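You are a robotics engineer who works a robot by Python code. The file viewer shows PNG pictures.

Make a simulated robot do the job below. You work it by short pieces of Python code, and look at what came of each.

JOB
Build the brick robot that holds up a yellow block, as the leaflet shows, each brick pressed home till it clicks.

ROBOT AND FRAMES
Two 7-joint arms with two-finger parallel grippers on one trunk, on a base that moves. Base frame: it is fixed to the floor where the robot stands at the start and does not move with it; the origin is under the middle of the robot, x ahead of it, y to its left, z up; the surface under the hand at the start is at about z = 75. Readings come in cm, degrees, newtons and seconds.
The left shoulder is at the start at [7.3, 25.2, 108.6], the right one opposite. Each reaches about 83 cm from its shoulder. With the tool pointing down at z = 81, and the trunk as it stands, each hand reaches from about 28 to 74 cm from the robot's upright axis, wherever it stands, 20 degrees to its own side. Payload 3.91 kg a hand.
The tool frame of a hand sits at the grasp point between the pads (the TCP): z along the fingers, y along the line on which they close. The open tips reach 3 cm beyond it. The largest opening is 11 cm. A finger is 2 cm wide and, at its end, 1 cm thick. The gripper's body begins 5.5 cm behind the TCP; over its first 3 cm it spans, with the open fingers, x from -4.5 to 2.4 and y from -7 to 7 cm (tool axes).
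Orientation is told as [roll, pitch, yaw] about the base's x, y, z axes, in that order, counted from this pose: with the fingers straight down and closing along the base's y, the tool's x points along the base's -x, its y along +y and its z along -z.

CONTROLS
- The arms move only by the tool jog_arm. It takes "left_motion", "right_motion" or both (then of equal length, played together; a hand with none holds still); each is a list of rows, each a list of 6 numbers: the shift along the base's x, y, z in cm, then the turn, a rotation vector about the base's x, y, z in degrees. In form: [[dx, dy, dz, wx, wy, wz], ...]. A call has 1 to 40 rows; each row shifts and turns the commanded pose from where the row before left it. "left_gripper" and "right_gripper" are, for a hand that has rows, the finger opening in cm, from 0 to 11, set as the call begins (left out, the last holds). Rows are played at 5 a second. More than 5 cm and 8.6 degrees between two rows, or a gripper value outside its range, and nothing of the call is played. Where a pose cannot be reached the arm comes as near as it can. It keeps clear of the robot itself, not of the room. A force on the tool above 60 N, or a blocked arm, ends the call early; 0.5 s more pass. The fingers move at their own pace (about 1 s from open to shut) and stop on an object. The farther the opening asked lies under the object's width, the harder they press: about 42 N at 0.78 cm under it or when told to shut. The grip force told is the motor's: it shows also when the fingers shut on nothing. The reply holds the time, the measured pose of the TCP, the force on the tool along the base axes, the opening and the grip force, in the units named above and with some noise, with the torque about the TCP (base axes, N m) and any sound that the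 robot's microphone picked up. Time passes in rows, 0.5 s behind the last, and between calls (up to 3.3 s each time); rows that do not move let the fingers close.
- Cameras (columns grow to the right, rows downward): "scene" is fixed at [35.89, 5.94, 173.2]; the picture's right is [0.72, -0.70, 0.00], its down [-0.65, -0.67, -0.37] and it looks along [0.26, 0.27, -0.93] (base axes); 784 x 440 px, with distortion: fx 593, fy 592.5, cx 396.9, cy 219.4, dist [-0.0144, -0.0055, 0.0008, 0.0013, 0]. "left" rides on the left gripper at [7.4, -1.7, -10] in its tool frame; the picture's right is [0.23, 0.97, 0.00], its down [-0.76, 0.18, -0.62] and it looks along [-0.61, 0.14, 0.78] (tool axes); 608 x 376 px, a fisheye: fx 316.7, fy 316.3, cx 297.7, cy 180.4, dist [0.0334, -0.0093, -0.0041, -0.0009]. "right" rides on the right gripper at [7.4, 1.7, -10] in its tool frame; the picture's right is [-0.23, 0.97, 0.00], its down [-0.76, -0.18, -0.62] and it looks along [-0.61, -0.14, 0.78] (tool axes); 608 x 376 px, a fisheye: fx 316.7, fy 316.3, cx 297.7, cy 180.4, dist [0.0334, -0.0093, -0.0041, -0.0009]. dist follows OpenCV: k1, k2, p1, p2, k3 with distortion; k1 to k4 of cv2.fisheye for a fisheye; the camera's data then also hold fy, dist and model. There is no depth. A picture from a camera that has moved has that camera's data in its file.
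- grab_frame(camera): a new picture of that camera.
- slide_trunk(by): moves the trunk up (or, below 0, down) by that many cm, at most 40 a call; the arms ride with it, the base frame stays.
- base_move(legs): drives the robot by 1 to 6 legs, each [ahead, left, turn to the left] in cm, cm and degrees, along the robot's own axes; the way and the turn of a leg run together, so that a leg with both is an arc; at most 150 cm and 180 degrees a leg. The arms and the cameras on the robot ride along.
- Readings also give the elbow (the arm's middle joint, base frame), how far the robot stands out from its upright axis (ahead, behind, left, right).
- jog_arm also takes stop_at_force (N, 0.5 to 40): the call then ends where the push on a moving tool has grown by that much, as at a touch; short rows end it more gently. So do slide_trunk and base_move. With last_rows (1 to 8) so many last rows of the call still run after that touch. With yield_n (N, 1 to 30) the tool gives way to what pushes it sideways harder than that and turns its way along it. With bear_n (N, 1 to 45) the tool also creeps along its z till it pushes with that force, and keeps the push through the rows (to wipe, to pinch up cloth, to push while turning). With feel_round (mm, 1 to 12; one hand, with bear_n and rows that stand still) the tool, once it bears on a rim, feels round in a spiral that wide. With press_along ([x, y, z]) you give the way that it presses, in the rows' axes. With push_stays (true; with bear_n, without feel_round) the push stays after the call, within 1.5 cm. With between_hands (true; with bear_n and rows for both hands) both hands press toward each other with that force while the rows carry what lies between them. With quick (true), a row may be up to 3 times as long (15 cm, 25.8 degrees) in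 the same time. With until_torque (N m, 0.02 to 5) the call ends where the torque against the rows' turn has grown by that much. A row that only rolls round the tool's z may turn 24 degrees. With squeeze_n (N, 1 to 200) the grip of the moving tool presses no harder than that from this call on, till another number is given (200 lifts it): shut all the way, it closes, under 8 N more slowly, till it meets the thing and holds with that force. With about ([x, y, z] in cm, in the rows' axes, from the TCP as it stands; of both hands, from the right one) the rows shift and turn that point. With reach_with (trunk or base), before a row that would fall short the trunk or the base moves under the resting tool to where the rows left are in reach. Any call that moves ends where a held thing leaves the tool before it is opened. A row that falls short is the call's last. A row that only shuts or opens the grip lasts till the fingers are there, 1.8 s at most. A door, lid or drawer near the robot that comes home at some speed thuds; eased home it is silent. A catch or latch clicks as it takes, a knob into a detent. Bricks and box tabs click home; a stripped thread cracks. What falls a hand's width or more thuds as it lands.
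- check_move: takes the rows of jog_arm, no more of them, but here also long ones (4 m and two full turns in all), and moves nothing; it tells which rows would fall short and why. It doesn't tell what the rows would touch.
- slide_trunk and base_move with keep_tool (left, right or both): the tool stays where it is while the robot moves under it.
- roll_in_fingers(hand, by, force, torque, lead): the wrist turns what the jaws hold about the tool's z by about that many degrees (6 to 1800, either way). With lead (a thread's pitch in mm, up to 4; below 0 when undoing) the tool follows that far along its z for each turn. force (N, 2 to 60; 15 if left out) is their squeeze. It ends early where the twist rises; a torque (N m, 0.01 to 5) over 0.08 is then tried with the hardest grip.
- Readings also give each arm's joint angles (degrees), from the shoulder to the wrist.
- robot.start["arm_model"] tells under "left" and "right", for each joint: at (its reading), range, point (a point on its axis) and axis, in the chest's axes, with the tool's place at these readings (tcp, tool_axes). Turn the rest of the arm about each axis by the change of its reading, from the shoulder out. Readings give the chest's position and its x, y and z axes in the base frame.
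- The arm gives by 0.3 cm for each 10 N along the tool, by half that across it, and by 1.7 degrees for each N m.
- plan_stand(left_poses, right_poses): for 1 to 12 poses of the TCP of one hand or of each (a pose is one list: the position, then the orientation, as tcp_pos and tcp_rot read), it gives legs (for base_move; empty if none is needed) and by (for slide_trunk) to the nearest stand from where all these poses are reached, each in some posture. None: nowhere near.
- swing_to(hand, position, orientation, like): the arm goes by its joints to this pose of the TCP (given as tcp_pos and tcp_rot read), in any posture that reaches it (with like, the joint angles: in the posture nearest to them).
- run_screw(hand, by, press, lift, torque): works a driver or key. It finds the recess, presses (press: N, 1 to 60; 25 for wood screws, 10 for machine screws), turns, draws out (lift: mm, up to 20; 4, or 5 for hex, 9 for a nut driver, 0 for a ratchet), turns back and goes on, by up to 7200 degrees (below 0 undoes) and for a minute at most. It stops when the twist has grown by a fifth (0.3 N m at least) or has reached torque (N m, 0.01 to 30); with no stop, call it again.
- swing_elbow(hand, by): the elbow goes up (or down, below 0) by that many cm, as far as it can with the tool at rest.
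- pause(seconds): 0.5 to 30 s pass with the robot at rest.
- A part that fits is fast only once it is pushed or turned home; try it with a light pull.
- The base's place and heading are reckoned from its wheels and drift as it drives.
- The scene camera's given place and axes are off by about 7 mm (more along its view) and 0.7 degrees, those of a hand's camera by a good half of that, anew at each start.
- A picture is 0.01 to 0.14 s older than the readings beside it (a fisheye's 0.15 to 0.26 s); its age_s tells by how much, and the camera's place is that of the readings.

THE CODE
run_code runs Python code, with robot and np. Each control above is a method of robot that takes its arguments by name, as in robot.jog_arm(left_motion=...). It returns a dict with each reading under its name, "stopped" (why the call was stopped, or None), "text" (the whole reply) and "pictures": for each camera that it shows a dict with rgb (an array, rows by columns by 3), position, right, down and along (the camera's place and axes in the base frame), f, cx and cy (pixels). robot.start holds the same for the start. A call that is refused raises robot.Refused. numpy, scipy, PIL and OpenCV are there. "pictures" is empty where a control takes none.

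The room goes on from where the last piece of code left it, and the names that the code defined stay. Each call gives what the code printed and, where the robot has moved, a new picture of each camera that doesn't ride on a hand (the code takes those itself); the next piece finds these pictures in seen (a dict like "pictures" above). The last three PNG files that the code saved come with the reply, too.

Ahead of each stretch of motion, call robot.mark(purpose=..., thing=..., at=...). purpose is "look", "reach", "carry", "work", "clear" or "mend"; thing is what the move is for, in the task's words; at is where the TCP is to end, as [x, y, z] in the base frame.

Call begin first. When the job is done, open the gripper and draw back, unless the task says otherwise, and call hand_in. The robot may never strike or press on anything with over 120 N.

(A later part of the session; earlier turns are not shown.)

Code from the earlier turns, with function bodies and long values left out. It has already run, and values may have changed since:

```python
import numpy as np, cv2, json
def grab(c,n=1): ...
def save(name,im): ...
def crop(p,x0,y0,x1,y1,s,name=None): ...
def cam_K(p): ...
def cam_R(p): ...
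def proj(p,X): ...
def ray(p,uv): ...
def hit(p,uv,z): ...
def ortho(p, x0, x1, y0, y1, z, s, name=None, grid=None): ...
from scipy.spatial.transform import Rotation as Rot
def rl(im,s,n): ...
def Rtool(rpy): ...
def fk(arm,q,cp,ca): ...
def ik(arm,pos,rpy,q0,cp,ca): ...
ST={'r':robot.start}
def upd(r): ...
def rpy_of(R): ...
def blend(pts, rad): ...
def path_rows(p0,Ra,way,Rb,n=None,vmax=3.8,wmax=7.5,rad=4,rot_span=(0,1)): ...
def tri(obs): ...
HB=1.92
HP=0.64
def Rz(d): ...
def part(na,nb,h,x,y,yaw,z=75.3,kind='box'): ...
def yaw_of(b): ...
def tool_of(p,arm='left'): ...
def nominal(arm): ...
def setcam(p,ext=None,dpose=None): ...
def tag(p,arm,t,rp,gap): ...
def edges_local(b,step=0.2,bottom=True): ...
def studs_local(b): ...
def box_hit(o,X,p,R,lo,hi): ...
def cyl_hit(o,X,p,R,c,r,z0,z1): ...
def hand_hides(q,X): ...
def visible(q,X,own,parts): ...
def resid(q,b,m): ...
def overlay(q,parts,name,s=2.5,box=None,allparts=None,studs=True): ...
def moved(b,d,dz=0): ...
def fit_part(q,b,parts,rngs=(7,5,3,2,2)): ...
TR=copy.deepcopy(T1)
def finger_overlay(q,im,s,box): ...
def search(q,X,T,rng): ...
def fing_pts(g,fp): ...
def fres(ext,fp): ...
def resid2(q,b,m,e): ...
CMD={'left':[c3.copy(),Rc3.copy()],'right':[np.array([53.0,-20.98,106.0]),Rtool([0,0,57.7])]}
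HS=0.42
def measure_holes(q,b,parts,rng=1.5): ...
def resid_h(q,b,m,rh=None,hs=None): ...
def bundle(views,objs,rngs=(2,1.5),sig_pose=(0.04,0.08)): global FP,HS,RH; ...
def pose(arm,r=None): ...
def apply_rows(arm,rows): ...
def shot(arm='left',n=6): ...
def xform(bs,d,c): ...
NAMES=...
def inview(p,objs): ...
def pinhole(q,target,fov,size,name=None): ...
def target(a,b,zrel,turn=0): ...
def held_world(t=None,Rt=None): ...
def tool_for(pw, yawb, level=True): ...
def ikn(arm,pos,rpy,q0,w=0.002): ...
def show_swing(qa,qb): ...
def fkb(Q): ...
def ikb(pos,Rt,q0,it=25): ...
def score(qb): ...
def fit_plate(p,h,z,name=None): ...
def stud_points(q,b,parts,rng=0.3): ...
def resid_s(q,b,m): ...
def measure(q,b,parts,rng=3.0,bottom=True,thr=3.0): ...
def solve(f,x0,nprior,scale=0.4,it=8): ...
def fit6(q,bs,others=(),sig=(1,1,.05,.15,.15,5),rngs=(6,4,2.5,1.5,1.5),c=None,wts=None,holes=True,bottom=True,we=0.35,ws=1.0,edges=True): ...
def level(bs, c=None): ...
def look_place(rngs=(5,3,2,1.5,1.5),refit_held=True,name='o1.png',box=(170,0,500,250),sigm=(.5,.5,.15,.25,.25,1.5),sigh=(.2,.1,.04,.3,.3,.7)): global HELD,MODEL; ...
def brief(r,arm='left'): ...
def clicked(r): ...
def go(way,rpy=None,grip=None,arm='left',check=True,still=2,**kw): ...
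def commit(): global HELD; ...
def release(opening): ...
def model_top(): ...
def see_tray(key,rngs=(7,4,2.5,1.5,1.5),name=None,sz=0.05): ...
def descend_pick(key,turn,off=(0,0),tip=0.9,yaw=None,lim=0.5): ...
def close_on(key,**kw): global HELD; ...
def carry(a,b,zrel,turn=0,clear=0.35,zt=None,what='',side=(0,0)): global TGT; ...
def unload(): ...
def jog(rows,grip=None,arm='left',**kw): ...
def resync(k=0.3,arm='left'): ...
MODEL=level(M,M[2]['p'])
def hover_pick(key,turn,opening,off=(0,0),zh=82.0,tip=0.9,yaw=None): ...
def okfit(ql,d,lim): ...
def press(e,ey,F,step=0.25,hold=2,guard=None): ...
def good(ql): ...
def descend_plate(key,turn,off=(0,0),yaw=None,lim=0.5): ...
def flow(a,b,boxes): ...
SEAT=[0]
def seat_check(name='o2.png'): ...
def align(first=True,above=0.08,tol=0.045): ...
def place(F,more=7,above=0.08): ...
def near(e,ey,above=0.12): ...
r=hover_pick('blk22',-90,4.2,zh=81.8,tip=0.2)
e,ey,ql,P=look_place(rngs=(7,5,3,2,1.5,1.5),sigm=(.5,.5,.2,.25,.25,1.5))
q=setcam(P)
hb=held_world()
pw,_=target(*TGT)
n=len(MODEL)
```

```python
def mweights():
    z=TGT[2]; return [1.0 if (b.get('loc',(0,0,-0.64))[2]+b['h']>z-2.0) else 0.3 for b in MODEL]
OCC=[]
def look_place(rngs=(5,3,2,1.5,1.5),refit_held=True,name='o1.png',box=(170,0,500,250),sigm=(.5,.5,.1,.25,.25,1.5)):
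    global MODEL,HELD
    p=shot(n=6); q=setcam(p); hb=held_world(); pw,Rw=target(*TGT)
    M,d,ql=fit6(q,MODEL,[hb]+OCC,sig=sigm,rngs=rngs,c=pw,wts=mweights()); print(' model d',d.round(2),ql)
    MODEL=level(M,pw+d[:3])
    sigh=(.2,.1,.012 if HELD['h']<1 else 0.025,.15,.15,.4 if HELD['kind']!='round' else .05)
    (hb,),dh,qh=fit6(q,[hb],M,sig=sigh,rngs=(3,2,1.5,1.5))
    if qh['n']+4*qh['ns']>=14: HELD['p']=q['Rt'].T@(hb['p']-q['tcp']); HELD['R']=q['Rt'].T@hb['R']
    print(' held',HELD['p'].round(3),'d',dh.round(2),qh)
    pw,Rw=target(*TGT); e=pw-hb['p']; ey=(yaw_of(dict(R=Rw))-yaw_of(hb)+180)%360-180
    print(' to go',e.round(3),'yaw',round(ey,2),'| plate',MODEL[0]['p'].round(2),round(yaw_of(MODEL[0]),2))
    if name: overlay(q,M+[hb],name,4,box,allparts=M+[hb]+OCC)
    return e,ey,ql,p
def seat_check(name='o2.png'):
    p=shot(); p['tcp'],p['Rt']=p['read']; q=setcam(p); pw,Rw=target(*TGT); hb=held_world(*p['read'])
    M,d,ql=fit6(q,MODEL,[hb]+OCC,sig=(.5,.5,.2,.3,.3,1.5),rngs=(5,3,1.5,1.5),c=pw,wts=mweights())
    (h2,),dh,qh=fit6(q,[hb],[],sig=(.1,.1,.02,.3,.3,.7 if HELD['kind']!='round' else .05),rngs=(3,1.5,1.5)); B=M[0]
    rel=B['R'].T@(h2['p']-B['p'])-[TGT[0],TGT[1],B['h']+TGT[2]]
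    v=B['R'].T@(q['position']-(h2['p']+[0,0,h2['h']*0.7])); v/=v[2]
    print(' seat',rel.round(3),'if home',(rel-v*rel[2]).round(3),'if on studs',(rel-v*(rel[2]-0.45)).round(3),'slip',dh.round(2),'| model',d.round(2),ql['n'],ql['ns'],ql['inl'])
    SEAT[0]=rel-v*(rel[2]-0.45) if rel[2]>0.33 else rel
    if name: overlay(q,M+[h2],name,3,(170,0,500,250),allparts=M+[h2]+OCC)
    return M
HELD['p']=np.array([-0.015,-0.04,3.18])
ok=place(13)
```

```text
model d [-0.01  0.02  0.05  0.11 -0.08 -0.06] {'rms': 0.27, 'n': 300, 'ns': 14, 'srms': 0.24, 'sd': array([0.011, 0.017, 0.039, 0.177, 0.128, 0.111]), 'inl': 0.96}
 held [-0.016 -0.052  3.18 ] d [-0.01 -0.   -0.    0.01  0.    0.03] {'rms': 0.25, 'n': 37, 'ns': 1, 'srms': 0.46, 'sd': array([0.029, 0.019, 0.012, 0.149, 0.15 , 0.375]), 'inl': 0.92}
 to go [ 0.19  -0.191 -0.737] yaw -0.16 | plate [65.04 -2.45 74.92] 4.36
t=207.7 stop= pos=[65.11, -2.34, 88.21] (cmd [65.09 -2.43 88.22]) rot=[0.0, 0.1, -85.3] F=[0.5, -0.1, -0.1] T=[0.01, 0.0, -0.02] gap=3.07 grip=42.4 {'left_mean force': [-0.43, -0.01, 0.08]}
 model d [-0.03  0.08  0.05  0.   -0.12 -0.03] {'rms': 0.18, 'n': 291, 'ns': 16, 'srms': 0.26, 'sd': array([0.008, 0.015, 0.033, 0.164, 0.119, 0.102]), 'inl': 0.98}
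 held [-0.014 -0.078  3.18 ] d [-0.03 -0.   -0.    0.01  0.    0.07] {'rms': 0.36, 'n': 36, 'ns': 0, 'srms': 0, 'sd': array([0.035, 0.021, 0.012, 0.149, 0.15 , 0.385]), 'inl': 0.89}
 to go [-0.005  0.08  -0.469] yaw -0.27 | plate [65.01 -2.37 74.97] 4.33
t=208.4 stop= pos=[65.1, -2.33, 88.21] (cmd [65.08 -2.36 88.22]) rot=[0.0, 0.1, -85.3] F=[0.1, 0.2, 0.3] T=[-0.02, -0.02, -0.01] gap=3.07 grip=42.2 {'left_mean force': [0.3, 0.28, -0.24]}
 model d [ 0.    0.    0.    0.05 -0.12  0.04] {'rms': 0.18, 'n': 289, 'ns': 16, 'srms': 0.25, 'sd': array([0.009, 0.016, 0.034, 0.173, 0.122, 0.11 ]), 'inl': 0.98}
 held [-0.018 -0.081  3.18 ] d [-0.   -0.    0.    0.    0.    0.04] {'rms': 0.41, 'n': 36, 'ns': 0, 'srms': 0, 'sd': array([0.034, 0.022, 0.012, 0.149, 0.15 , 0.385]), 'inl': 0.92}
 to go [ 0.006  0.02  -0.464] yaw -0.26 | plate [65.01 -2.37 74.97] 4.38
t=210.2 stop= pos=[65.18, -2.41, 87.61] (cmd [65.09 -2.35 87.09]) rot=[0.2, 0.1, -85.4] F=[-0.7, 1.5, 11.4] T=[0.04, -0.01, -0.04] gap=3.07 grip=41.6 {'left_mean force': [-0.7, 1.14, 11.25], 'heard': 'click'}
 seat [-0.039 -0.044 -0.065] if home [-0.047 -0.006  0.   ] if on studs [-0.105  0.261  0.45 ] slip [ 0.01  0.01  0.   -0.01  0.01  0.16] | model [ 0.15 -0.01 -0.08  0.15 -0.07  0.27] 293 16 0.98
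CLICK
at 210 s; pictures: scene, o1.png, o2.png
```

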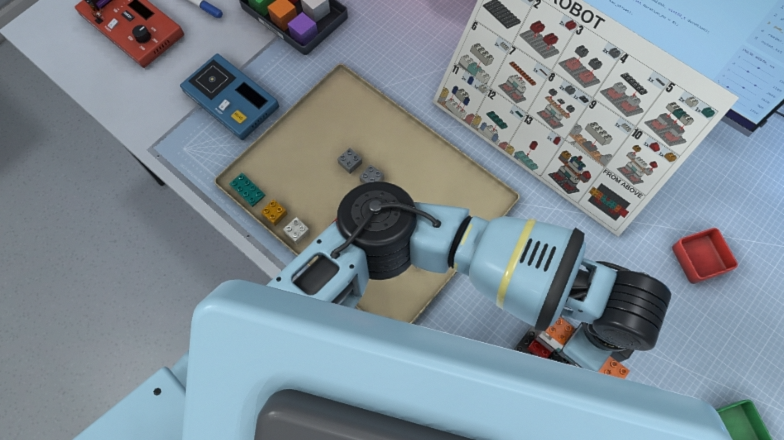

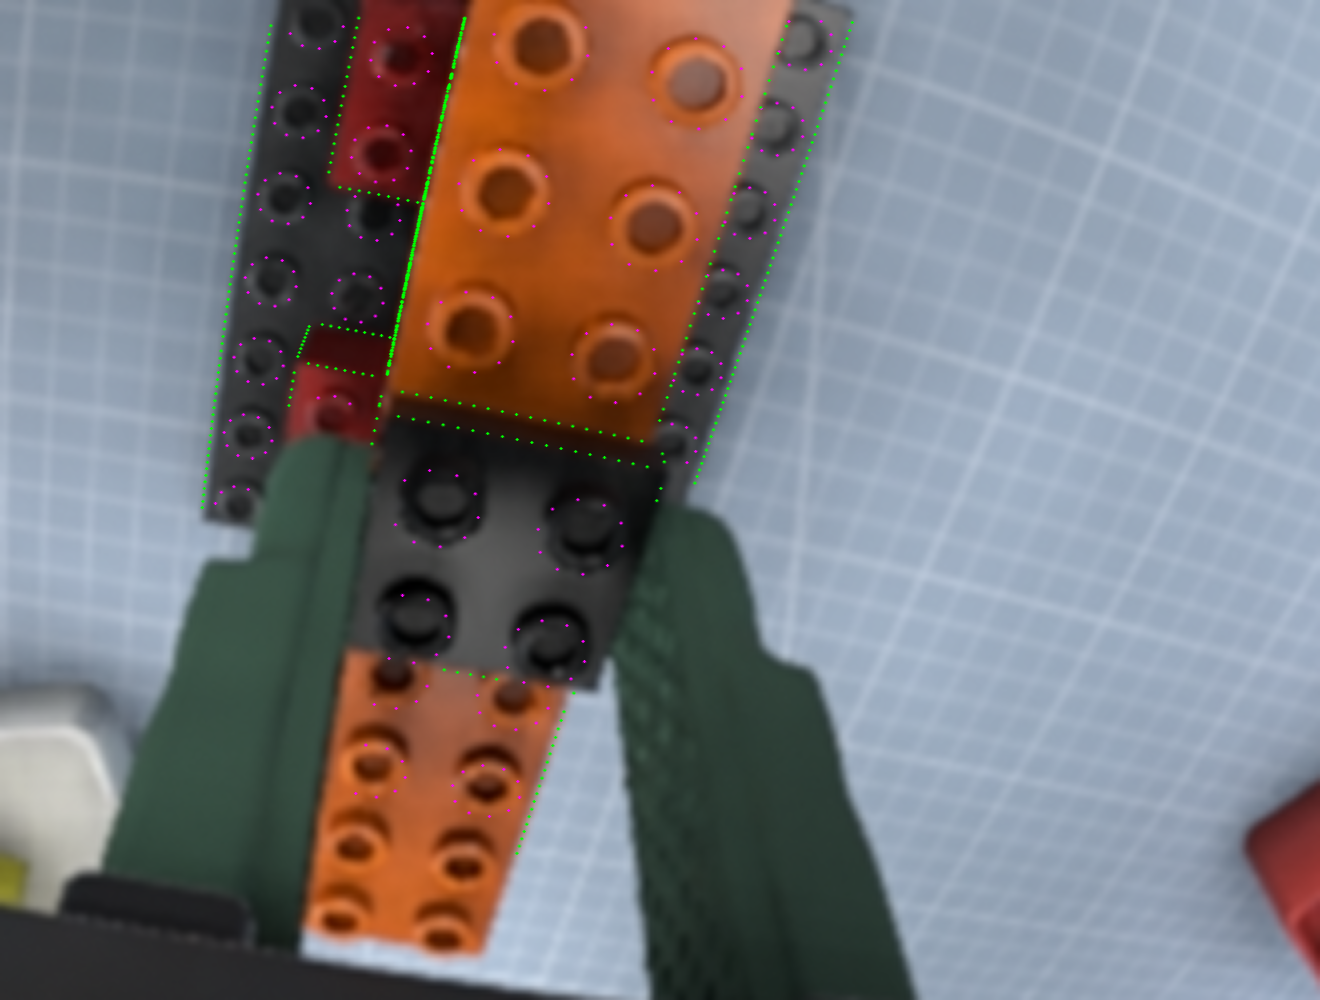

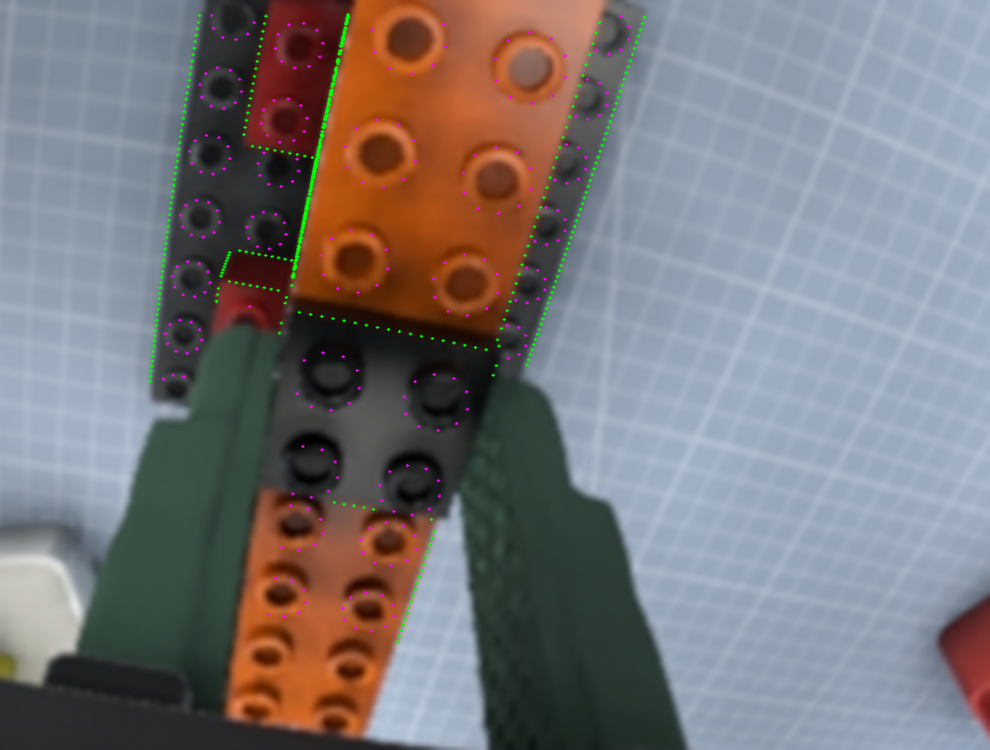

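```python
r=ST['r']; cp=np.array(r['chest position']); ca=np.array(r['chest axes']); qr=np.array(r['right_joint angles'])
def hold_pose(h,a=0.6,b=0.0,pitch=-72,az=8):
    B=MODEL[0]; X=B['p']+B['R']@[a,b,0]; X[2]=75.48+h+0.45
    rpy=[0,pitch,yaw_of(B)+az]; Rt=Rtool(rpy); return X-Rt@[1,0,3.15],rpy
for pitch in (-72,-65):
  for az in (0,8,16):
    t,rpy=hold_pose(9.6,pitch=pitch,az=az); q,e=ikn('right',t,rpy,qr); p,R,pts=fk('right',q,cp,ca)
    print(pitch,az,t.round(1),q.round(0),round(e,2),'elbow',pts[3].round(0),'wrist',pts[5].round(0),'cam',(t+Rtool(rpy)@[7.4,1.7,-10]).round(1))
t,rpy=hold_pose(9.6); p,R=pose('right')
rowsR=path_rows(p,R,[t+[-8,-4,9],t+[-2,0,3.5],t+[0,0,1.2]],Rtool(rpy),rad=4,rot_span=(0,.8))
print(len(rowsR),robot.check_move(right_motion=rowsR.tolist())['text'])
```

```text
-72 0 [62.9 -2.5 87.5] [ 128.    4. -126.  118. -164.   96.  -51.] 0.0 elbow [ 53. -28. 111.] wrist [45. -4. 93.] cam [51.  -1.7 83.5]
-72 8 [63.  -2.9 87.5] [ 141.   -2. -138.  121. -164.   85.  -37.] 0.01 elbow [ 51. -25. 118.] wrist [45. -7. 93.] cam [51.1 -3.8 83.5]
-72 16 [63.1 -3.3 87.5] [ 151.  -12. -147.  123. -164.   76.  -24.] 1.72 elbow [ 48. -20. 123.] wrist [46. -8. 94.] cam [51.4 -5.8 83.5]
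-65 0 [63.2 -2.5 87.8] [ 119.   11. -112.  118. -164.   94.  -67.] 0.0 elbow [ 52. -32. 106.] wrist [46. -4. 96.] cam [50.9 -1.7 85.3]
-65 8 [63.2 -2.8 87.8] [ 129.   12. -122.  121. -164.   83.  -60.] 0.01 elbow [ 52. -32. 112.] wrist [46. -7. 96.] cam [51.  -3.8 85.3]
-65 16 [63.3 -3.2 87.8] [ 154.   -9. -147.  123. -164.   66.  -25.] 0.34 elbow [ 48. -21. 124.] wrist [47. -9. 96.] cam [51.3 -5.8 85.3]
17 every row is in reach
at 210 s; pictures: scene
```

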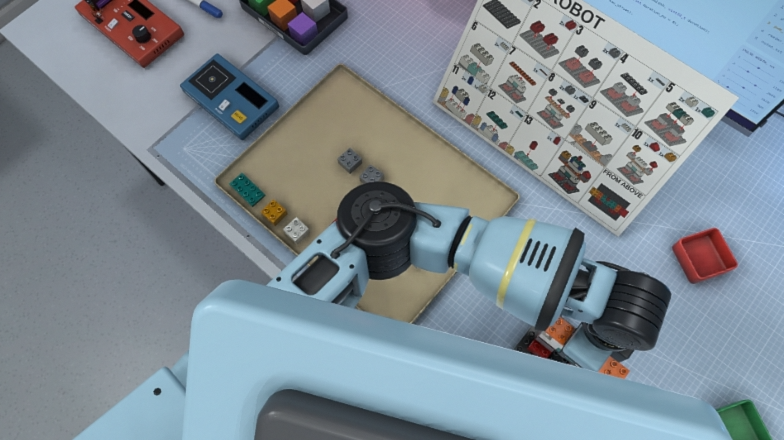

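```python
def hand_pts(t,Rt,gap,arm):
    P=[]
    for x in np.linspace(-2.4,2.4,3):
        for y in np.linspace(-7,7,8):
            for z in (-5.5,-7,-8.5,-10): P.append([x,y,z])
    for y in (-2,0,2):
        for z in (-5.5,-8.5): P.append([-4.5,y,z])
    for s in (-1,1):
        for z in np.linspace(-5.5,3.15,6):
            for x in (-1,1):
                for y in (0,1.0 if z>0.5 else 1.7): P.append([x,s*(gap/2+y),z])
    cy=-1.7 if arm=='left' else 1.7
    for d in np.array(np.meshgrid([-1,1],[-1,1],[-1,1])).reshape(3,-1).T: P.append(np.array([8.3,cy,-11.2])+d*1.8)
    for an in np.linspace(0,6.28,12):
        for z in (-11,-14,-17,-20,-23): P.append([(3.5 if z>-14 else 5.5)*np.cos(an),(3.5 if z>-14 else 5.5)*np.sin(an),z])
    return t+np.array(P)@Rt.T
def dbox(P,lo,hi): return np.linalg.norm(np.maximum(0,np.maximum(np.array(lo)-P,P-np.array(hi))),axis=1).min()
from scipy.spatial.distance import cdist
t,rpy=hold_pose(9.6,pitch=-71,az=0); p,R=pose('right')
rowsR=path_rows(p,R,[t+[-8,-4,9],t+[-2,0,3.5],t+[0,0,1.2]],Rtool(rpy),rad=4,rot_span=(0,.8))
pp,RRr=p.copy(),R.copy()
for w in rowsR:
    pp=pp+w[:3]; RRr=Rot.from_rotvec(w[3:],degrees=True).as_matrix()@RRr; P=hand_pts(pp,RRr,1,'right')
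    print(pp.round(1),'stack',round(dbox(P,[52.5,-26,75],[58.5,-19.5,87]),1),'model',round(dbox(P,[63,-10.5,75],[67.3,5.7,85.5]),1),'minz',P[:,2].min().round(1))
for h,zr in ((9.6,8.96),(11.52,10.88)):
    t2,rpy2=hold_pose(h,pitch=-71,az=0); PR=hand_pts(t2,Rtool(rpy2),0.6,'right')
    for b in (-6.4,6.4):
        pw,_=target(0,b,zr); PL=hand_pts(pw+[0,0,3.8],Rtool([0,0,-85.6]),4.3,'left'); print(h,b,'hand to hand',cdist(PL,PR).min().round(1))
print(robot.check_move(right_motion=rowsR.tolist())['text'])
for q0 in ([100,10,-90,118,-140,105,-70],[85,10,-70,118,-130,110,-70]):
    q,e=ikn('right',t,rpy,np.array(q0,float)); print(q.round(0),e,fk('right',q,cp,ca)[2][3].round(0))
```

```text
[ 53.  -20.7 105.8] stack 15.6 model 21.5 minz 102.6
[ 53.2 -19.7 105.2] stack 14.9 model 20.5 minz 101.9
[ 53.4 -18.1 104.1] stack 13.8 model 18.9 minz 100.7
[ 53.6 -16.4 103. ] stack 13.0 model 17.4 minz 99.6
[ 53.8 -14.7 101.9] stack 12.3 model 16.0 minz 98.4
[ 54.1 -13.1 100.8] stack 12.0 model 14.8 minz 97.4
[ 54.3 -11.4  99.7] stack 12.0 model 13.4 minz 96.4
[54.5 -9.7 98.6] stack 12.4 model 12.2 minz 95.4
[54.9 -8.1 97.5] stack 12.9 model 11.0 minz 94.4
[55.7 -6.7 96.2] stack 12.2 model 9.6 minz 93.2
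[56.7 -5.5 95. ] stack 11.0 model 8.1 minz 90.6
[57.9 -4.5 93.8] stack 10.1 model 6.6 minz 88.2
[59.3 -3.7 92.5] stack 9.8 model 5.1 minz 86.0
[60.6 -3.  91.2] stack 9.9 model 3.8 minz 84.7
[61.9 -2.5 89.9] stack 9.8 model 2.4 minz 83.4
[62.7 -2.5 89. ] stack 9.6 model 1.5 minz 82.5
[63.  -2.5 88.7] stack 9.6 model 1.2 minz 82.2
9.6 -6.4 hand to hand 2.1
9.6 6.4 hand to hand 2.1
11.52 -6.4 hand to hand 2.1
11.52 6.4 hand to hand 2.1
every row is in reach
[ 127.    5. -124.  118. -164.   95.  -53.] 0.001417659789024062 [ 53. -29. 111.]
[ 127.    5. -124.  118. -164.   95.  -53.] 0.002001228903827708 [ 53. -29. 111.]
at 210 s; pictures: scene
```

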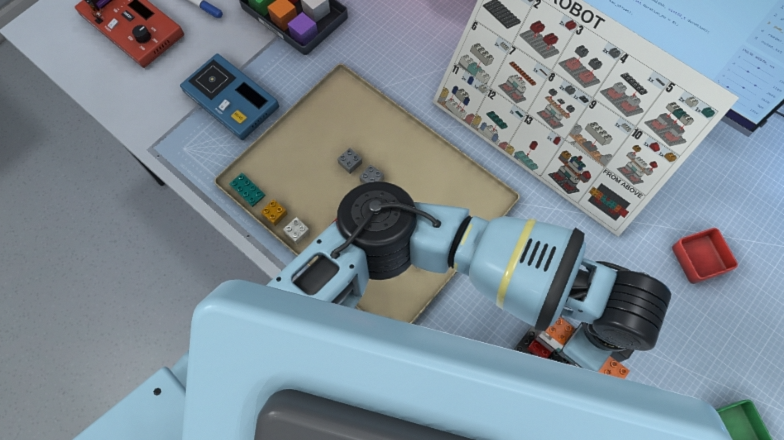

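```python
def jog2(rowsL,rowsR,gl=None,gr=None,delayR=0,delayL=0,check=True,**kw):
    L_=np.vstack([np.zeros((delayL,6)),rowsL]); R_=np.vstack([np.zeros((delayR,6)),rowsR]); n=max(len(L_),len(R_))
    L_=np.vstack([L_,np.zeros((n-len(L_),6))]); R_=np.vstack([R_,np.zeros((n-len(R_),6))])
    a=dict(left_motion=L_.tolist(),right_motion=R_.tolist())
    if check:
        t=robot.check_move(**a)['text']
        if 'every row is in reach' not in t: print('CHECK:',t); raise RuntimeError('not in reach')
    if gl is not None: a['left_gripper']=gl
    if gr is not None: a['right_gripper']=gr
    r=upd(robot.jog_arm(**a,**kw)); apply_rows('left',L_); apply_rows('right',R_)
    if r['stopped']:
        for arm in ('left','right'): CMD[arm]=[np.array(r[arm+'_tcp_pos'],float),Rtool(r[arm+'_tcp_rot'])]
    brief(r,'left'); brief(r,'right'); return r
def pick_rows(key,turn,off=(0,0),zh=82.0,yaw=None):
    b=TR[key]; c=b['p']+b['R']@[off[0],off[1],0]; p,R=pose('left'); up=max(model_top()+3.2+3.0,p[2]+3.5)
    way=[[p[0],p[1],up],[p[0]+(c[0]-p[0])*0.1,15,up],[c[0],c[1],zh+3.5],[c[0],c[1],zh]]
    return np.vstack([path_rows(p,R,way,Rtool([0,0,yaw_of(b)+turn if yaw is None else yaw]),rad=2.5,rot_span=(.35,.92)),np.zeros((2,6))]),c
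unload(); release(4.3)
rowsL,c=pick_rows('gr_b1',-90)
robot.mark(purpose='reach',thing='grey 2x2 brick (left hand); neck of the model, to hold it down (right hand)',at=[round(c[0],1),round(c[1],1),79.1])
r=jog2(rowsL,np.vstack([rowsR,np.zeros((2,6))]),gr=0.6,delayR=3); resync(); resync(0.5,'right'); print(r['right_joint angles'],r['right_elbow'])
RR=shot('right',8); crop(RR,0,0,608,376,2.5,'r1.png')
```

```text
t=210.9 stop= pos=[65.09, -2.34, 87.54] (cmd [65.09 -2.35 87.67]) rot=[0.1, 0.1, -85.4] F=[-0.1, 0.5, -0.2] T=[-0.04, -0.05, 0.04] gap=3.07 grip=42.3 
t=211.5 stop= pos=[65.1, -2.33, 87.54] (cmd [65.09 -2.35 87.67]) rot=[0.1, -0.1, -85.4] F=[-0.2, 0.0, -0.4] T=[0.06, 0.03, -0.02] gap=4.25 grip=0.1 {'left_mean force': [-0.27, -0.21, -0.02]}
t=216.0 stop= pos=[65.13, 41.8, 81.82] (cmd [64.98 41.83 82.  ]) rot=[-0.2, 0.0, -83.9] F=[0.5, -0.7, 0.1] T=[-0.01, 0.0, 0.0] gap=4.25 grip=0.1 {'left_mean force': [0.14, 0.02, 0.09]}
t=216.0 stop= pos=[62.98, -2.43, 88.64] (cmd [62.96 -2.52 88.7 ]) rot=[0.1, -71.0, 4.3] F=[0.1, -0.9, -0.3] T=[-0.04, 0.0, -0.02] gap=0.51 grip=0.2 {'left_mean force': [0.14, 0.02, 0.09]}
[130.1, 5.5, -122.4, 119.4, -162.2, 95.1, -53.8] [52.53, -28.96, 111.29]
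at 216 s; pictures: scene, r1.png
```

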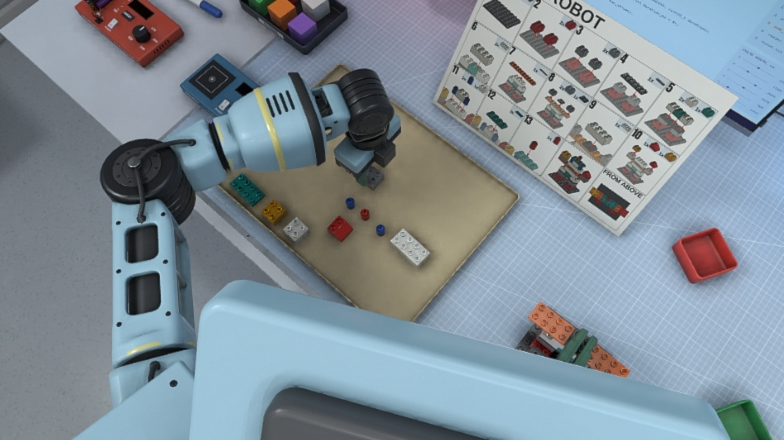

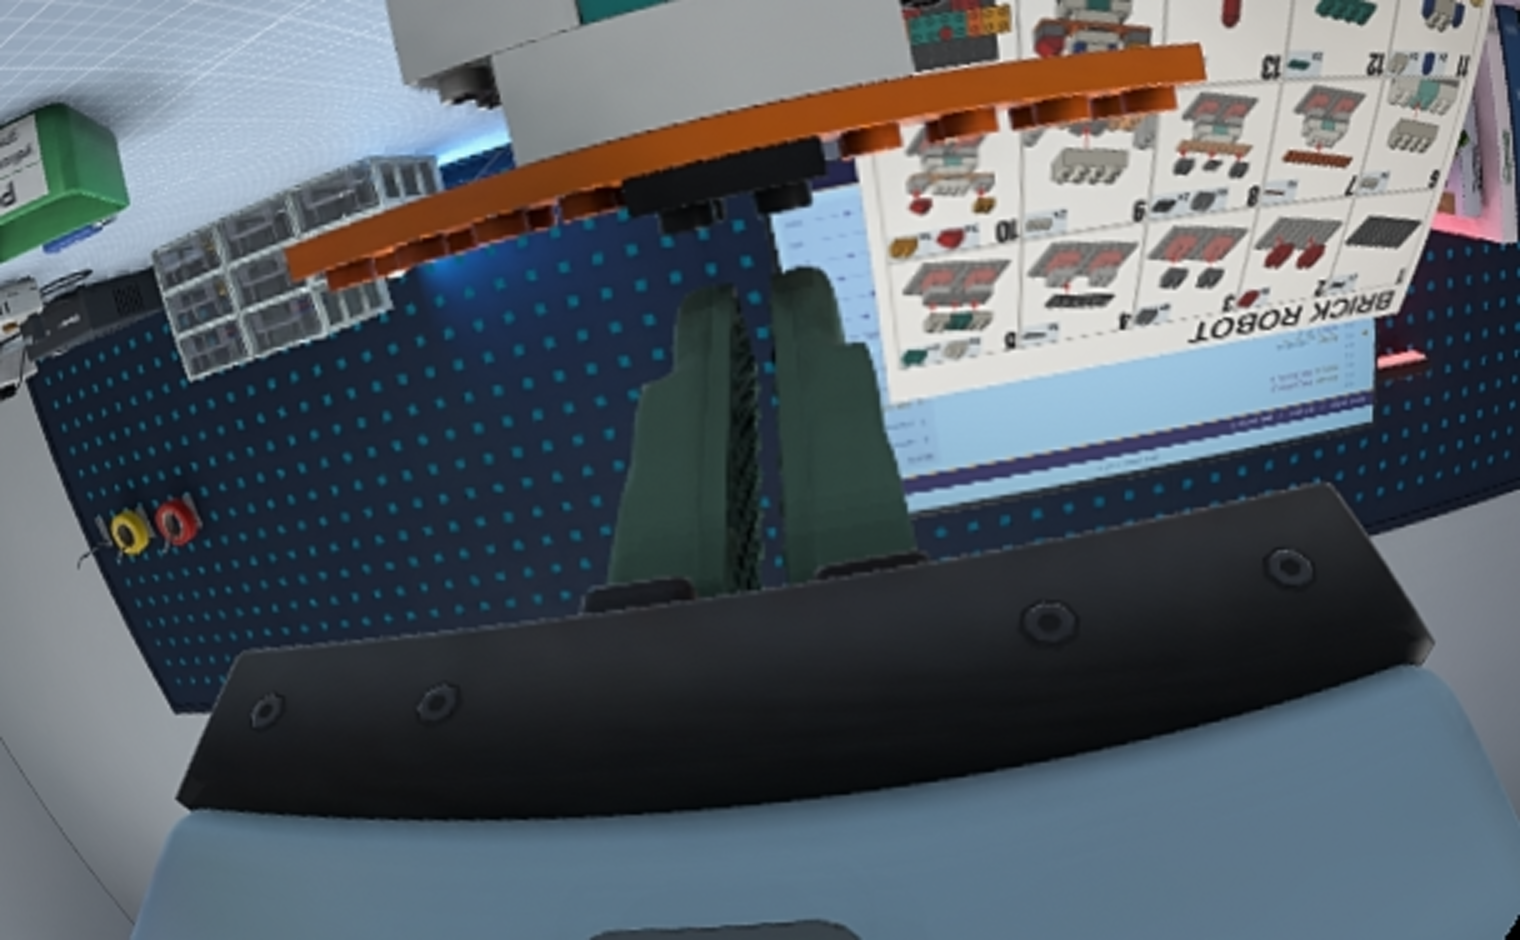

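```python
robot.mark(purpose='work',thing='hold the model down at the neck',at=(CMD['right'][0]+[0,0,-1.2]).round(1).tolist())
r=jog([[0]*6]*10,arm='right',bear_n=15,press_along=[0,0,-1],push_stays=True)
RR=shot('right',6); im=crop(RR,80,0,520,180,3); save('r1.png',im[::-1,::-1])
robot.mark(purpose='reach',thing='grey 2x2 brick',at=[65,41.8,79.1])
descend_pick('gr_b1',-90)
close_on('gr_b1'); brief(ST['r'],'right')
RR=shot('right',6); im=crop(RR,80,0,520,180,3); save('r1.png',im[::-1,::-1])
```

```text
t=218.2 stop= pos=[63.13, -2.59, 87.47] (cmd [63.13 -2.59 87.47]) rot=[0.1, -72.3, 4.4] F=[-0.7, -0.9, 15.2] T=[-0.02, -0.38, -0.04] gap=0.5 grip=0.0 {'left_mean force': [0.09, 0.32, 0.13], 'right_still pressing with': 15}
 see gr_b1 [65.07 41.8  75.17] 5.8 d [ 0.1  -0.03  0.   -0.   -0.   -0.03] {'rms': 0.22, 'n': 81, 'ns': 4, 'srms': 0.45, 'sd': array([0.012, 0.023, 0.043, 0.05 , 0.05 , 0.432]), 'inl': 0.98}
t=220.1 stop= pos=[65.07, 41.79, 79.13] (cmd [65.07 41.8  79.07]) rot=[-0.2, 0.0, -83.9] F=[0.6, 0.5, 0.1] T=[0.02, 0.0, -0.03] gap=4.25 grip=0.1 {'right_still pressing with': 15}
 see gr_b1 [65.08 41.78 75.09] 5.9 d [ 0.01 -0.02 -0.09 -0.   -0.    0.05] {'rms': 0.28, 'n': 79, 'ns': 4, 'srms': 0.43, 'sd': array([0.014, 0.032, 0.054, 0.05 , 0.05 , 0.408]), 'inl': 0.93}
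t=221.6 stop= pos=[65.16, 41.82, 79.14] (cmd [65.07 41.8  79.07]) rot=[-0.2, 0.0, -83.9] F=[-0.9, -0.2, 0.2] T=[-0.01, 0.05, -0.05] gap=3.02 grip=42.1 {'left_mean force': [0.06, -0.12, 0.45], 'right_still pressing with': 15}
 held [-0.145 -0.009  3.945] d [ 0.   -0.12  0.04 -0.02 -0.03 -0.25] {'rms': 0.24, 'n': 47, 'ns': 3, 'srms': 0.37, 'sd': array([0.021, 0.035, 0.056, 0.276, 0.282, 0.555]), 'inl': 0.94}
t=221.6 stop= pos=[63.13, -2.59, 87.47] (cmd [63.13 -2.59 87.47]) rot=[0.1, -72.3, 4.3] F=[-0.7, -1.8, 14.9] T=[-0.07, -0.38, -0.03] gap=0.5 grip=0.0 {'left_mean force': [0.06, -0.12, 0.45], 'right_still pressing with': 15}
at 222 s; pictures: scene, o1.png, o2.png, r1.png
```

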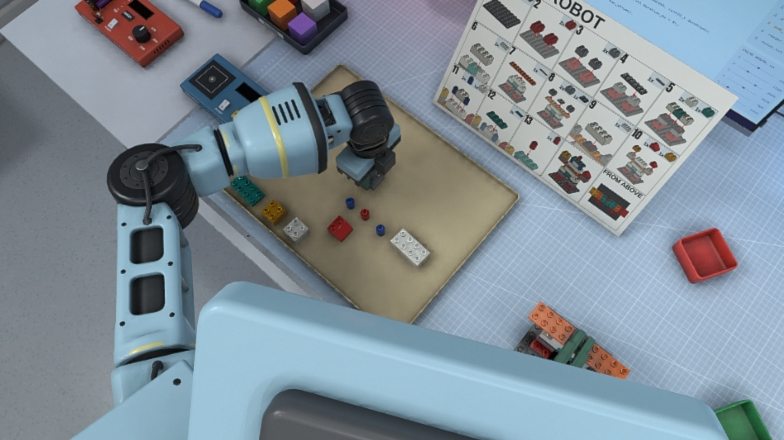

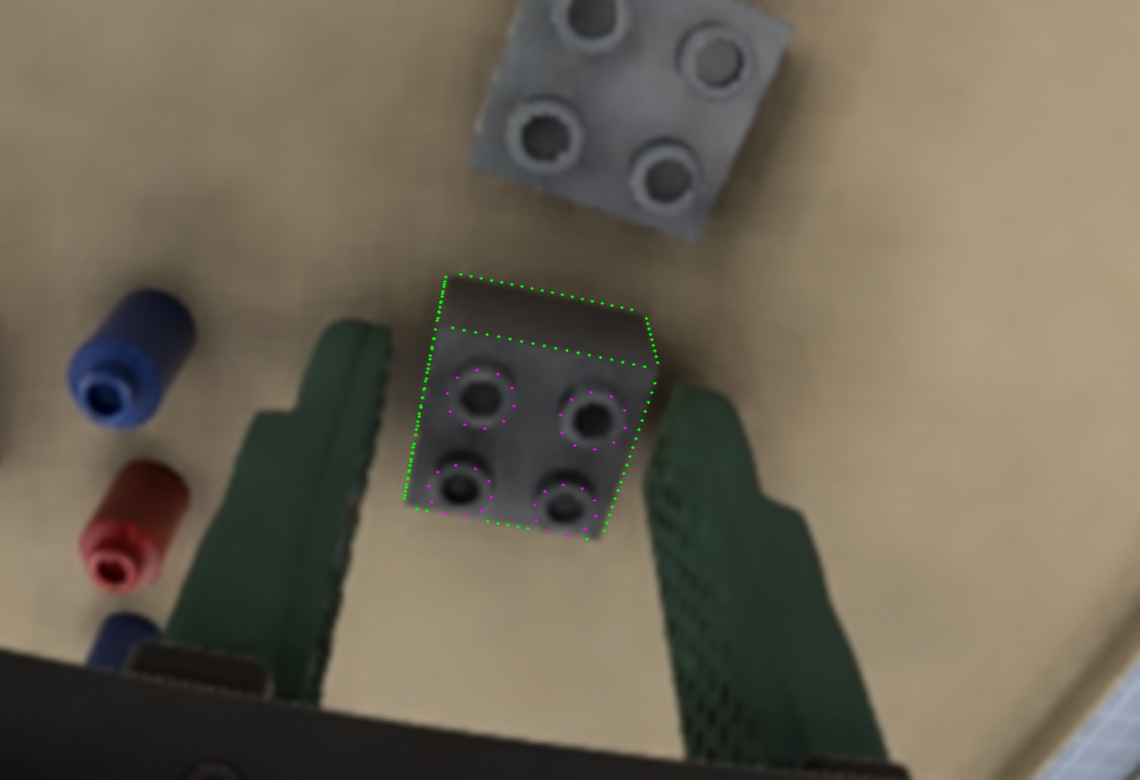

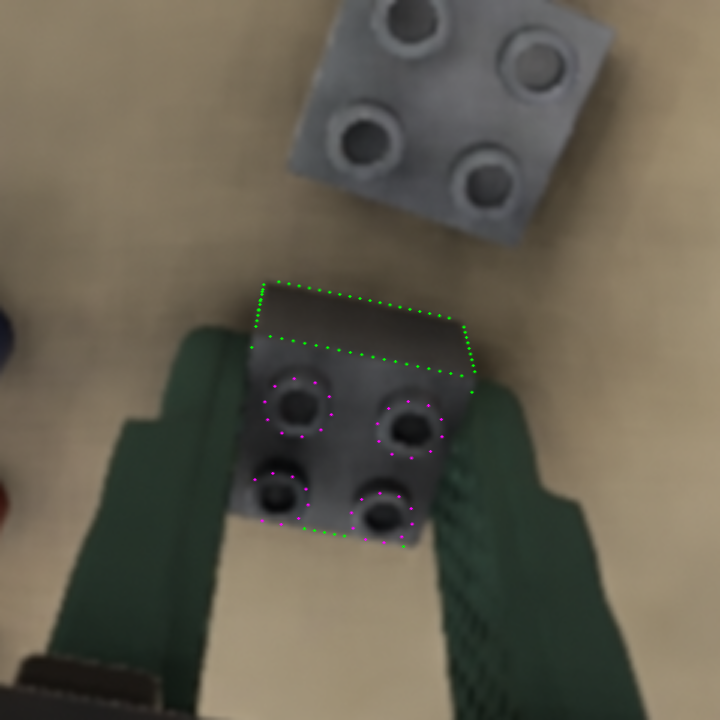

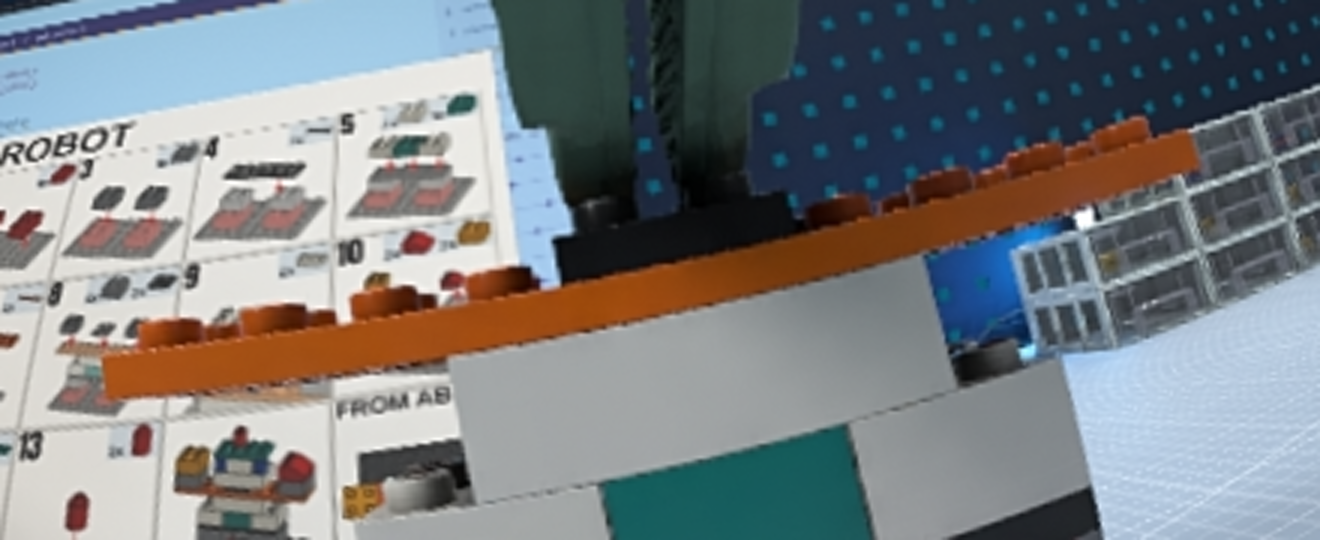

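```python
_studs0=studs_local
def studs_local(b): return np.zeros((0,3)) if b['kind']=='occ' else _studs0(b)
def set_occ():
    global OCC
    r=ST['r']; t=np.array(r['right_tcp_pos']); Rt=Rtool(r['right_tcp_rot'])
    OCC=[dict(kind='occ',na=2.4/1.6,nb=3.2/1.6,h=3.2,p=t+Rt@[0,0,0.1],R=Rt),dict(kind='occ',na=2.6/1.6,nb=4.4/1.6,h=6,p=t+Rt@[0,0,-5.6],R=Rt),dict(kind='occ',na=5.4/1.6,nb=14.5/1.6,h=6,p=t+Rt@[0,0,-11.3],R=Rt)]
set_occ()
def carry(a,b,zrel,turn=0,clear=0.35,zt=None,what='',side=(0,0),y_up=19):
    global TGT
    TGT=(a,b,zrel,turn); pw,Rw=target(*TGT); t,yaw=tool_for(pw,yaw_of(dict(R=Rw))); p,_=pose('left')
    robot.mark(purpose='carry',thing=NAMES[HELD['key']]+what,at=t.round(1).tolist())
    h=t+[0,0,HS+clear]+MODEL[0]['R']@[side[0],side[1],0]; zt=zt or max(h[2]+2.5,model_top()+HELD['p'][2]+2.0); z0=p[2]+5.5
    way=[[p[0],p[1],z0],[h[0]+(p[0]-h[0])*0.1,y_up,zt],[h[0],h[1],zt],h]
    return go(way,[0,0,yaw],rad=2.5,rot_span=(.1,.62),vmax=3.6)
carry(0,-6.4,4*HB+2*HP,0,what=', right hand of the model',zt=94.5); resync(); brief(ST['r'],'right')
e,ey=align()
RR=shot('right',6); im=crop(RR,60,0,520,200,3); save('r1.png',im[::-1,::-1])
```

```text
t=226.1 stop= pos=[65.56, -8.72, 89.29] (cmd [65.5 -8.6 89.3]) rot=[0.0, -0.2, -85.4] F=[-0.8, -0.1, -0.5] T=[0.03, 0.0, -0.01] gap=3.02 grip=41.8 {'left_mean force': [-0.21, 0.06, 0.34], 'right_still pressing with': 15}
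t=226.1 stop= pos=[63.13, -2.57, 87.47] (cmd [63.13 -2.59 87.47]) rot=[0.2, -72.3, 4.2] F=[-0.7, -1.8, 15.0] T=[-0.09, -0.37, -0.05] gap=0.5 grip=0.2 {'left_mean force': [-0.21, 0.06, 0.34], 'right_still pressing with': 15}
 model d [ 0.12  0.01 -0.14  0.02  0.03  0.39] {'rms': 0.18, 'n': 28, 'ns': 2, 'srms': 0.11, 'sd': array([0.039, 0.047, 0.127, 0.24 , 0.234, 0.724]), 'inl': 1.0}
 held [-0.151 -0.011  3.946] d [-0.   -0.01 -0.    0.01 -0.02 -0.14] {'rms': 0.25, 'n': 47, 'ns': 3, 'srms': 0.56, 'sd': array([0.016, 0.019, 0.024, 0.147, 0.148, 0.368]), 'inl': 0.91}
 to go [ 0.102  0.058 -0.926] yaw 0.54 | plate [65.09 -2.36 74.83] 4.76
Traceback (most recent call last):
  File "code73", line 17, in <module>
    e,ey=align()
         ~~~~~^^
  File "code62", line 14, in align
    if not good(ql) or np.hypot(*e[:2])>0.9 or abs(ey)>3: raise RuntimeError('check the view')
                                                          ^^^^^^^^^^^^^^^^^^^^^^^^^^^^^^^^^^^^
RuntimeError: check the view
at 226 s; pictures: scene, o1.png
```

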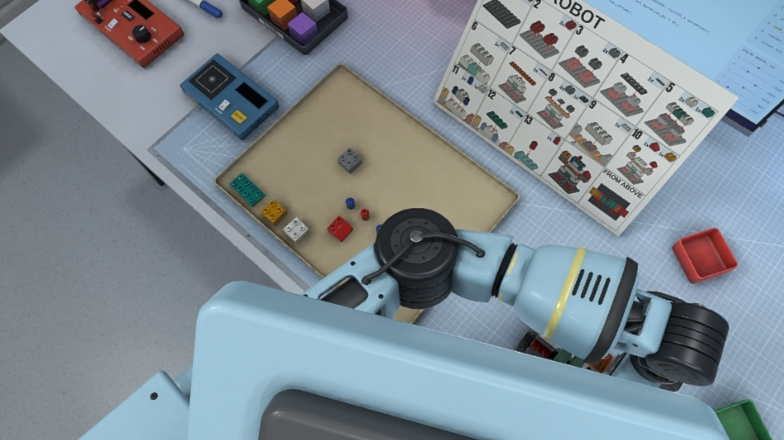

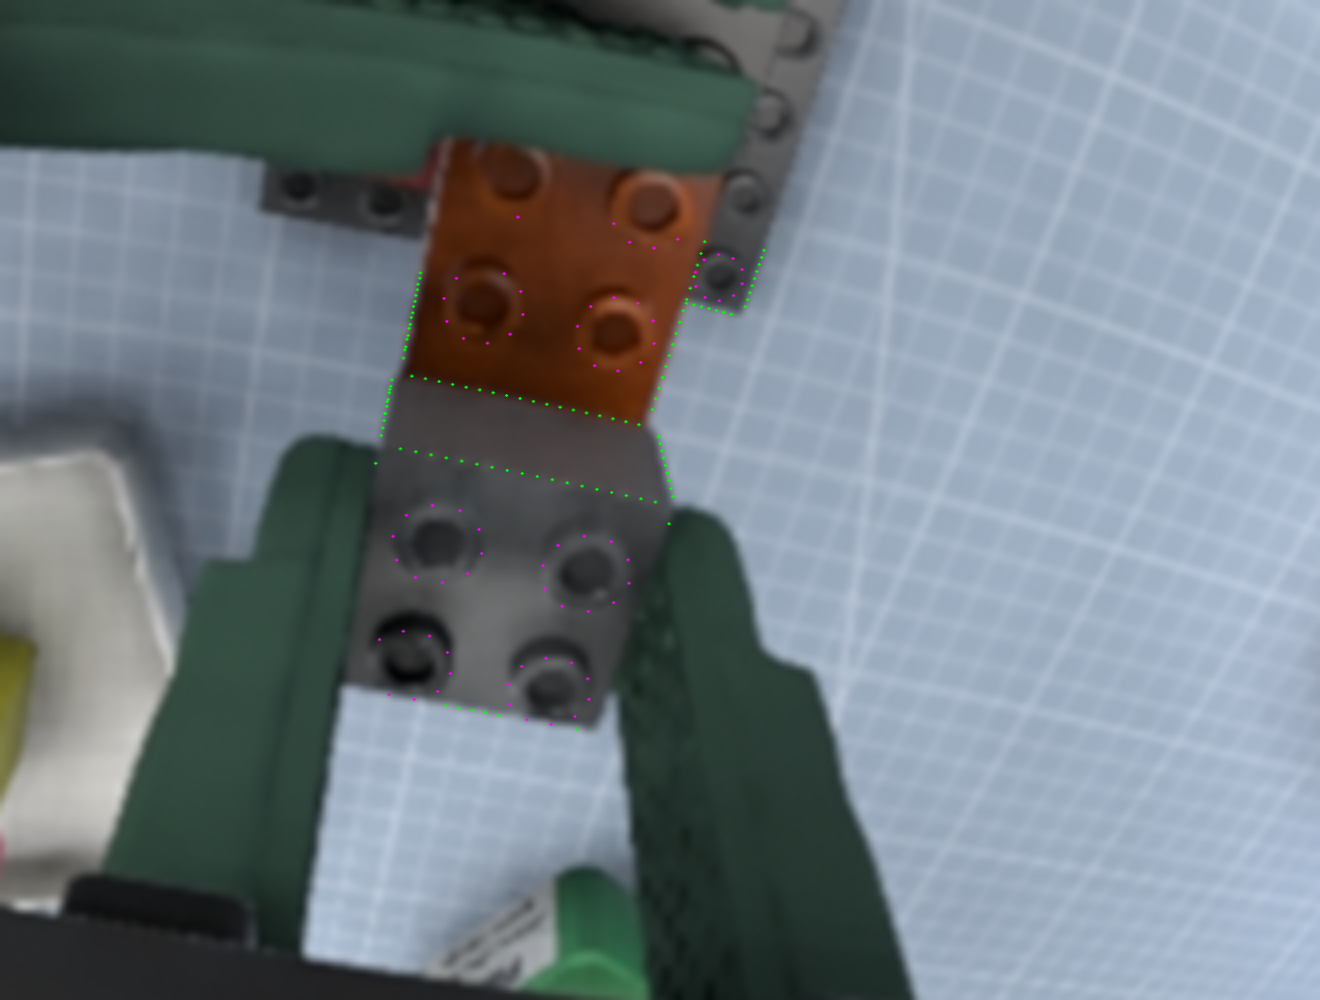

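```python
def finger_occ(t,Rt,gap,grow=0.0):
    O=[]
    for s in (-1,1):
        O.append(dict(kind='occ',na=(1.9+grow)/1.6,nb=(0.95+grow)/1.6,h=3.0+grow,p=t+Rt@[0,s*(gap/2+0.5),0.1],R=Rt))
        O.append(dict(kind='occ',na=(2.1+grow)/1.6,nb=(1.5+grow)/1.6,h=6,p=t+Rt@[0,s*(gap/2+0.75),-5.6],R=Rt))
    O.append(dict(kind='occ',na=5.0/1.6,nb=14.2/1.6,h=6,p=t+Rt@[0,0,-11.4],R=Rt)); return O
def set_occ():
    global OCC
    r=ST['r']; OCC=finger_occ(np.array(r['right_tcp_pos']),Rtool(r['right_tcp_rot']),r['right_finger_gap'])
set_occ()
e,ey,ql,P=look_place(rngs=(4,2.5,1.5,1.5))
DR=[np.zeros(6)]
def side_look(name='r1.png',first=False,held=True,box=(60,0,560,200),rb=(5,3,2,1.5)):
    r=ST['r']; p=shot('right',6); p['tcp'],p['Rt']=p['read']; q=setcam(p); pw,Rw=target(*TGT); c=pw.copy()
    t,Rt=pose('left'); hb=held_world() if held else None; B=MODEL[0]
    c=B['p']+B['R']@[-1.6,0,9.5]
    occ=finger_occ(t,Rt,r['left_finger_gap'],0.2)
    G=xform(MODEL+([hb] if held else [])+occ,DR[0],c); n=len(MODEL)
    M,d,ql=fit6(q,G[:n],G[n:],sig=(.4,.6,.6,.6,.6,.6),rngs=(14,10,6,4,2.5,1.5,1.5) if first else (5,3,2,1.5),c=c+DR[0][:3],holes=False,we=1.0)
    G=xform(G,d,c+DR[0][:3]); DR[0]=DR[0]+d; B=G[0]; rel=None
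    if held:
        (h2,),dh,qh=fit6(q,[G[n]],G[:n]+G[n+1:],sig=(.03,.3,.3,.3,.1,.1),rngs=rb,holes=False,we=1.0)
        rel=B['R'].T@(h2['p']-B['p'])-[TGT[0],TGT[1],B['h']+TGT[2]]; G[n]=h2
        print(' side: brick vs seat',rel.round(3),'dh',dh.round(2),qh)
    print(' side: model',DR[0].round(2),ql)
    if name: save(name,overlay(q,G[:n+int(held)],None,3,box,allparts=G,studs=False)[::-1,::-1])
    return rel
side_look(first=True);
```

```text
model d [ 0.   -0.01 -0.03  0.08 -0.02 -0.07] {'rms': 0.2, 'n': 88, 'ns': 2, 'srms': 0.08, 'sd': array([0.027, 0.033, 0.08 , 0.214, 0.192, 0.505]), 'inl': 1.0}
 held [-0.15  -0.014  3.947] d [-0.    0.   -0.    0.01 -0.02 -0.13] {'rms': 0.24, 'n': 47, 'ns': 3, 'srms': 0.53, 'sd': array([0.015, 0.019, 0.024, 0.147, 0.148, 0.365]), 'inl': 0.92}
 to go [ 0.108  0.051 -0.956] yaw 0.6 | plate [65.1  -2.36 74.8 ] 4.69
 side: brick vs seat [-0.115 -0.037  0.852] dh [-0.    0.   -0.1   0.05 -0.01  0.03] {'rms': 0.29, 'n': 56, 'ns': 0, 'srms': 0, 'sd': array([0.025, 0.012, 0.01 , 0.252, 0.097, 0.092]), 'inl': 0.96}
 side: model [ 0.07  0.37 -0.03  0.06 -0.21  0.14] {'rms': 0.39, 'n': 356, 'ns': 0, 'srms': 0, 'sd': array([0.012, 0.004, 0.002, 0.03 , 0.234, 0.131]), 'inl': 0.92}
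at 226 s; pictures: o1.png, r1.png
```

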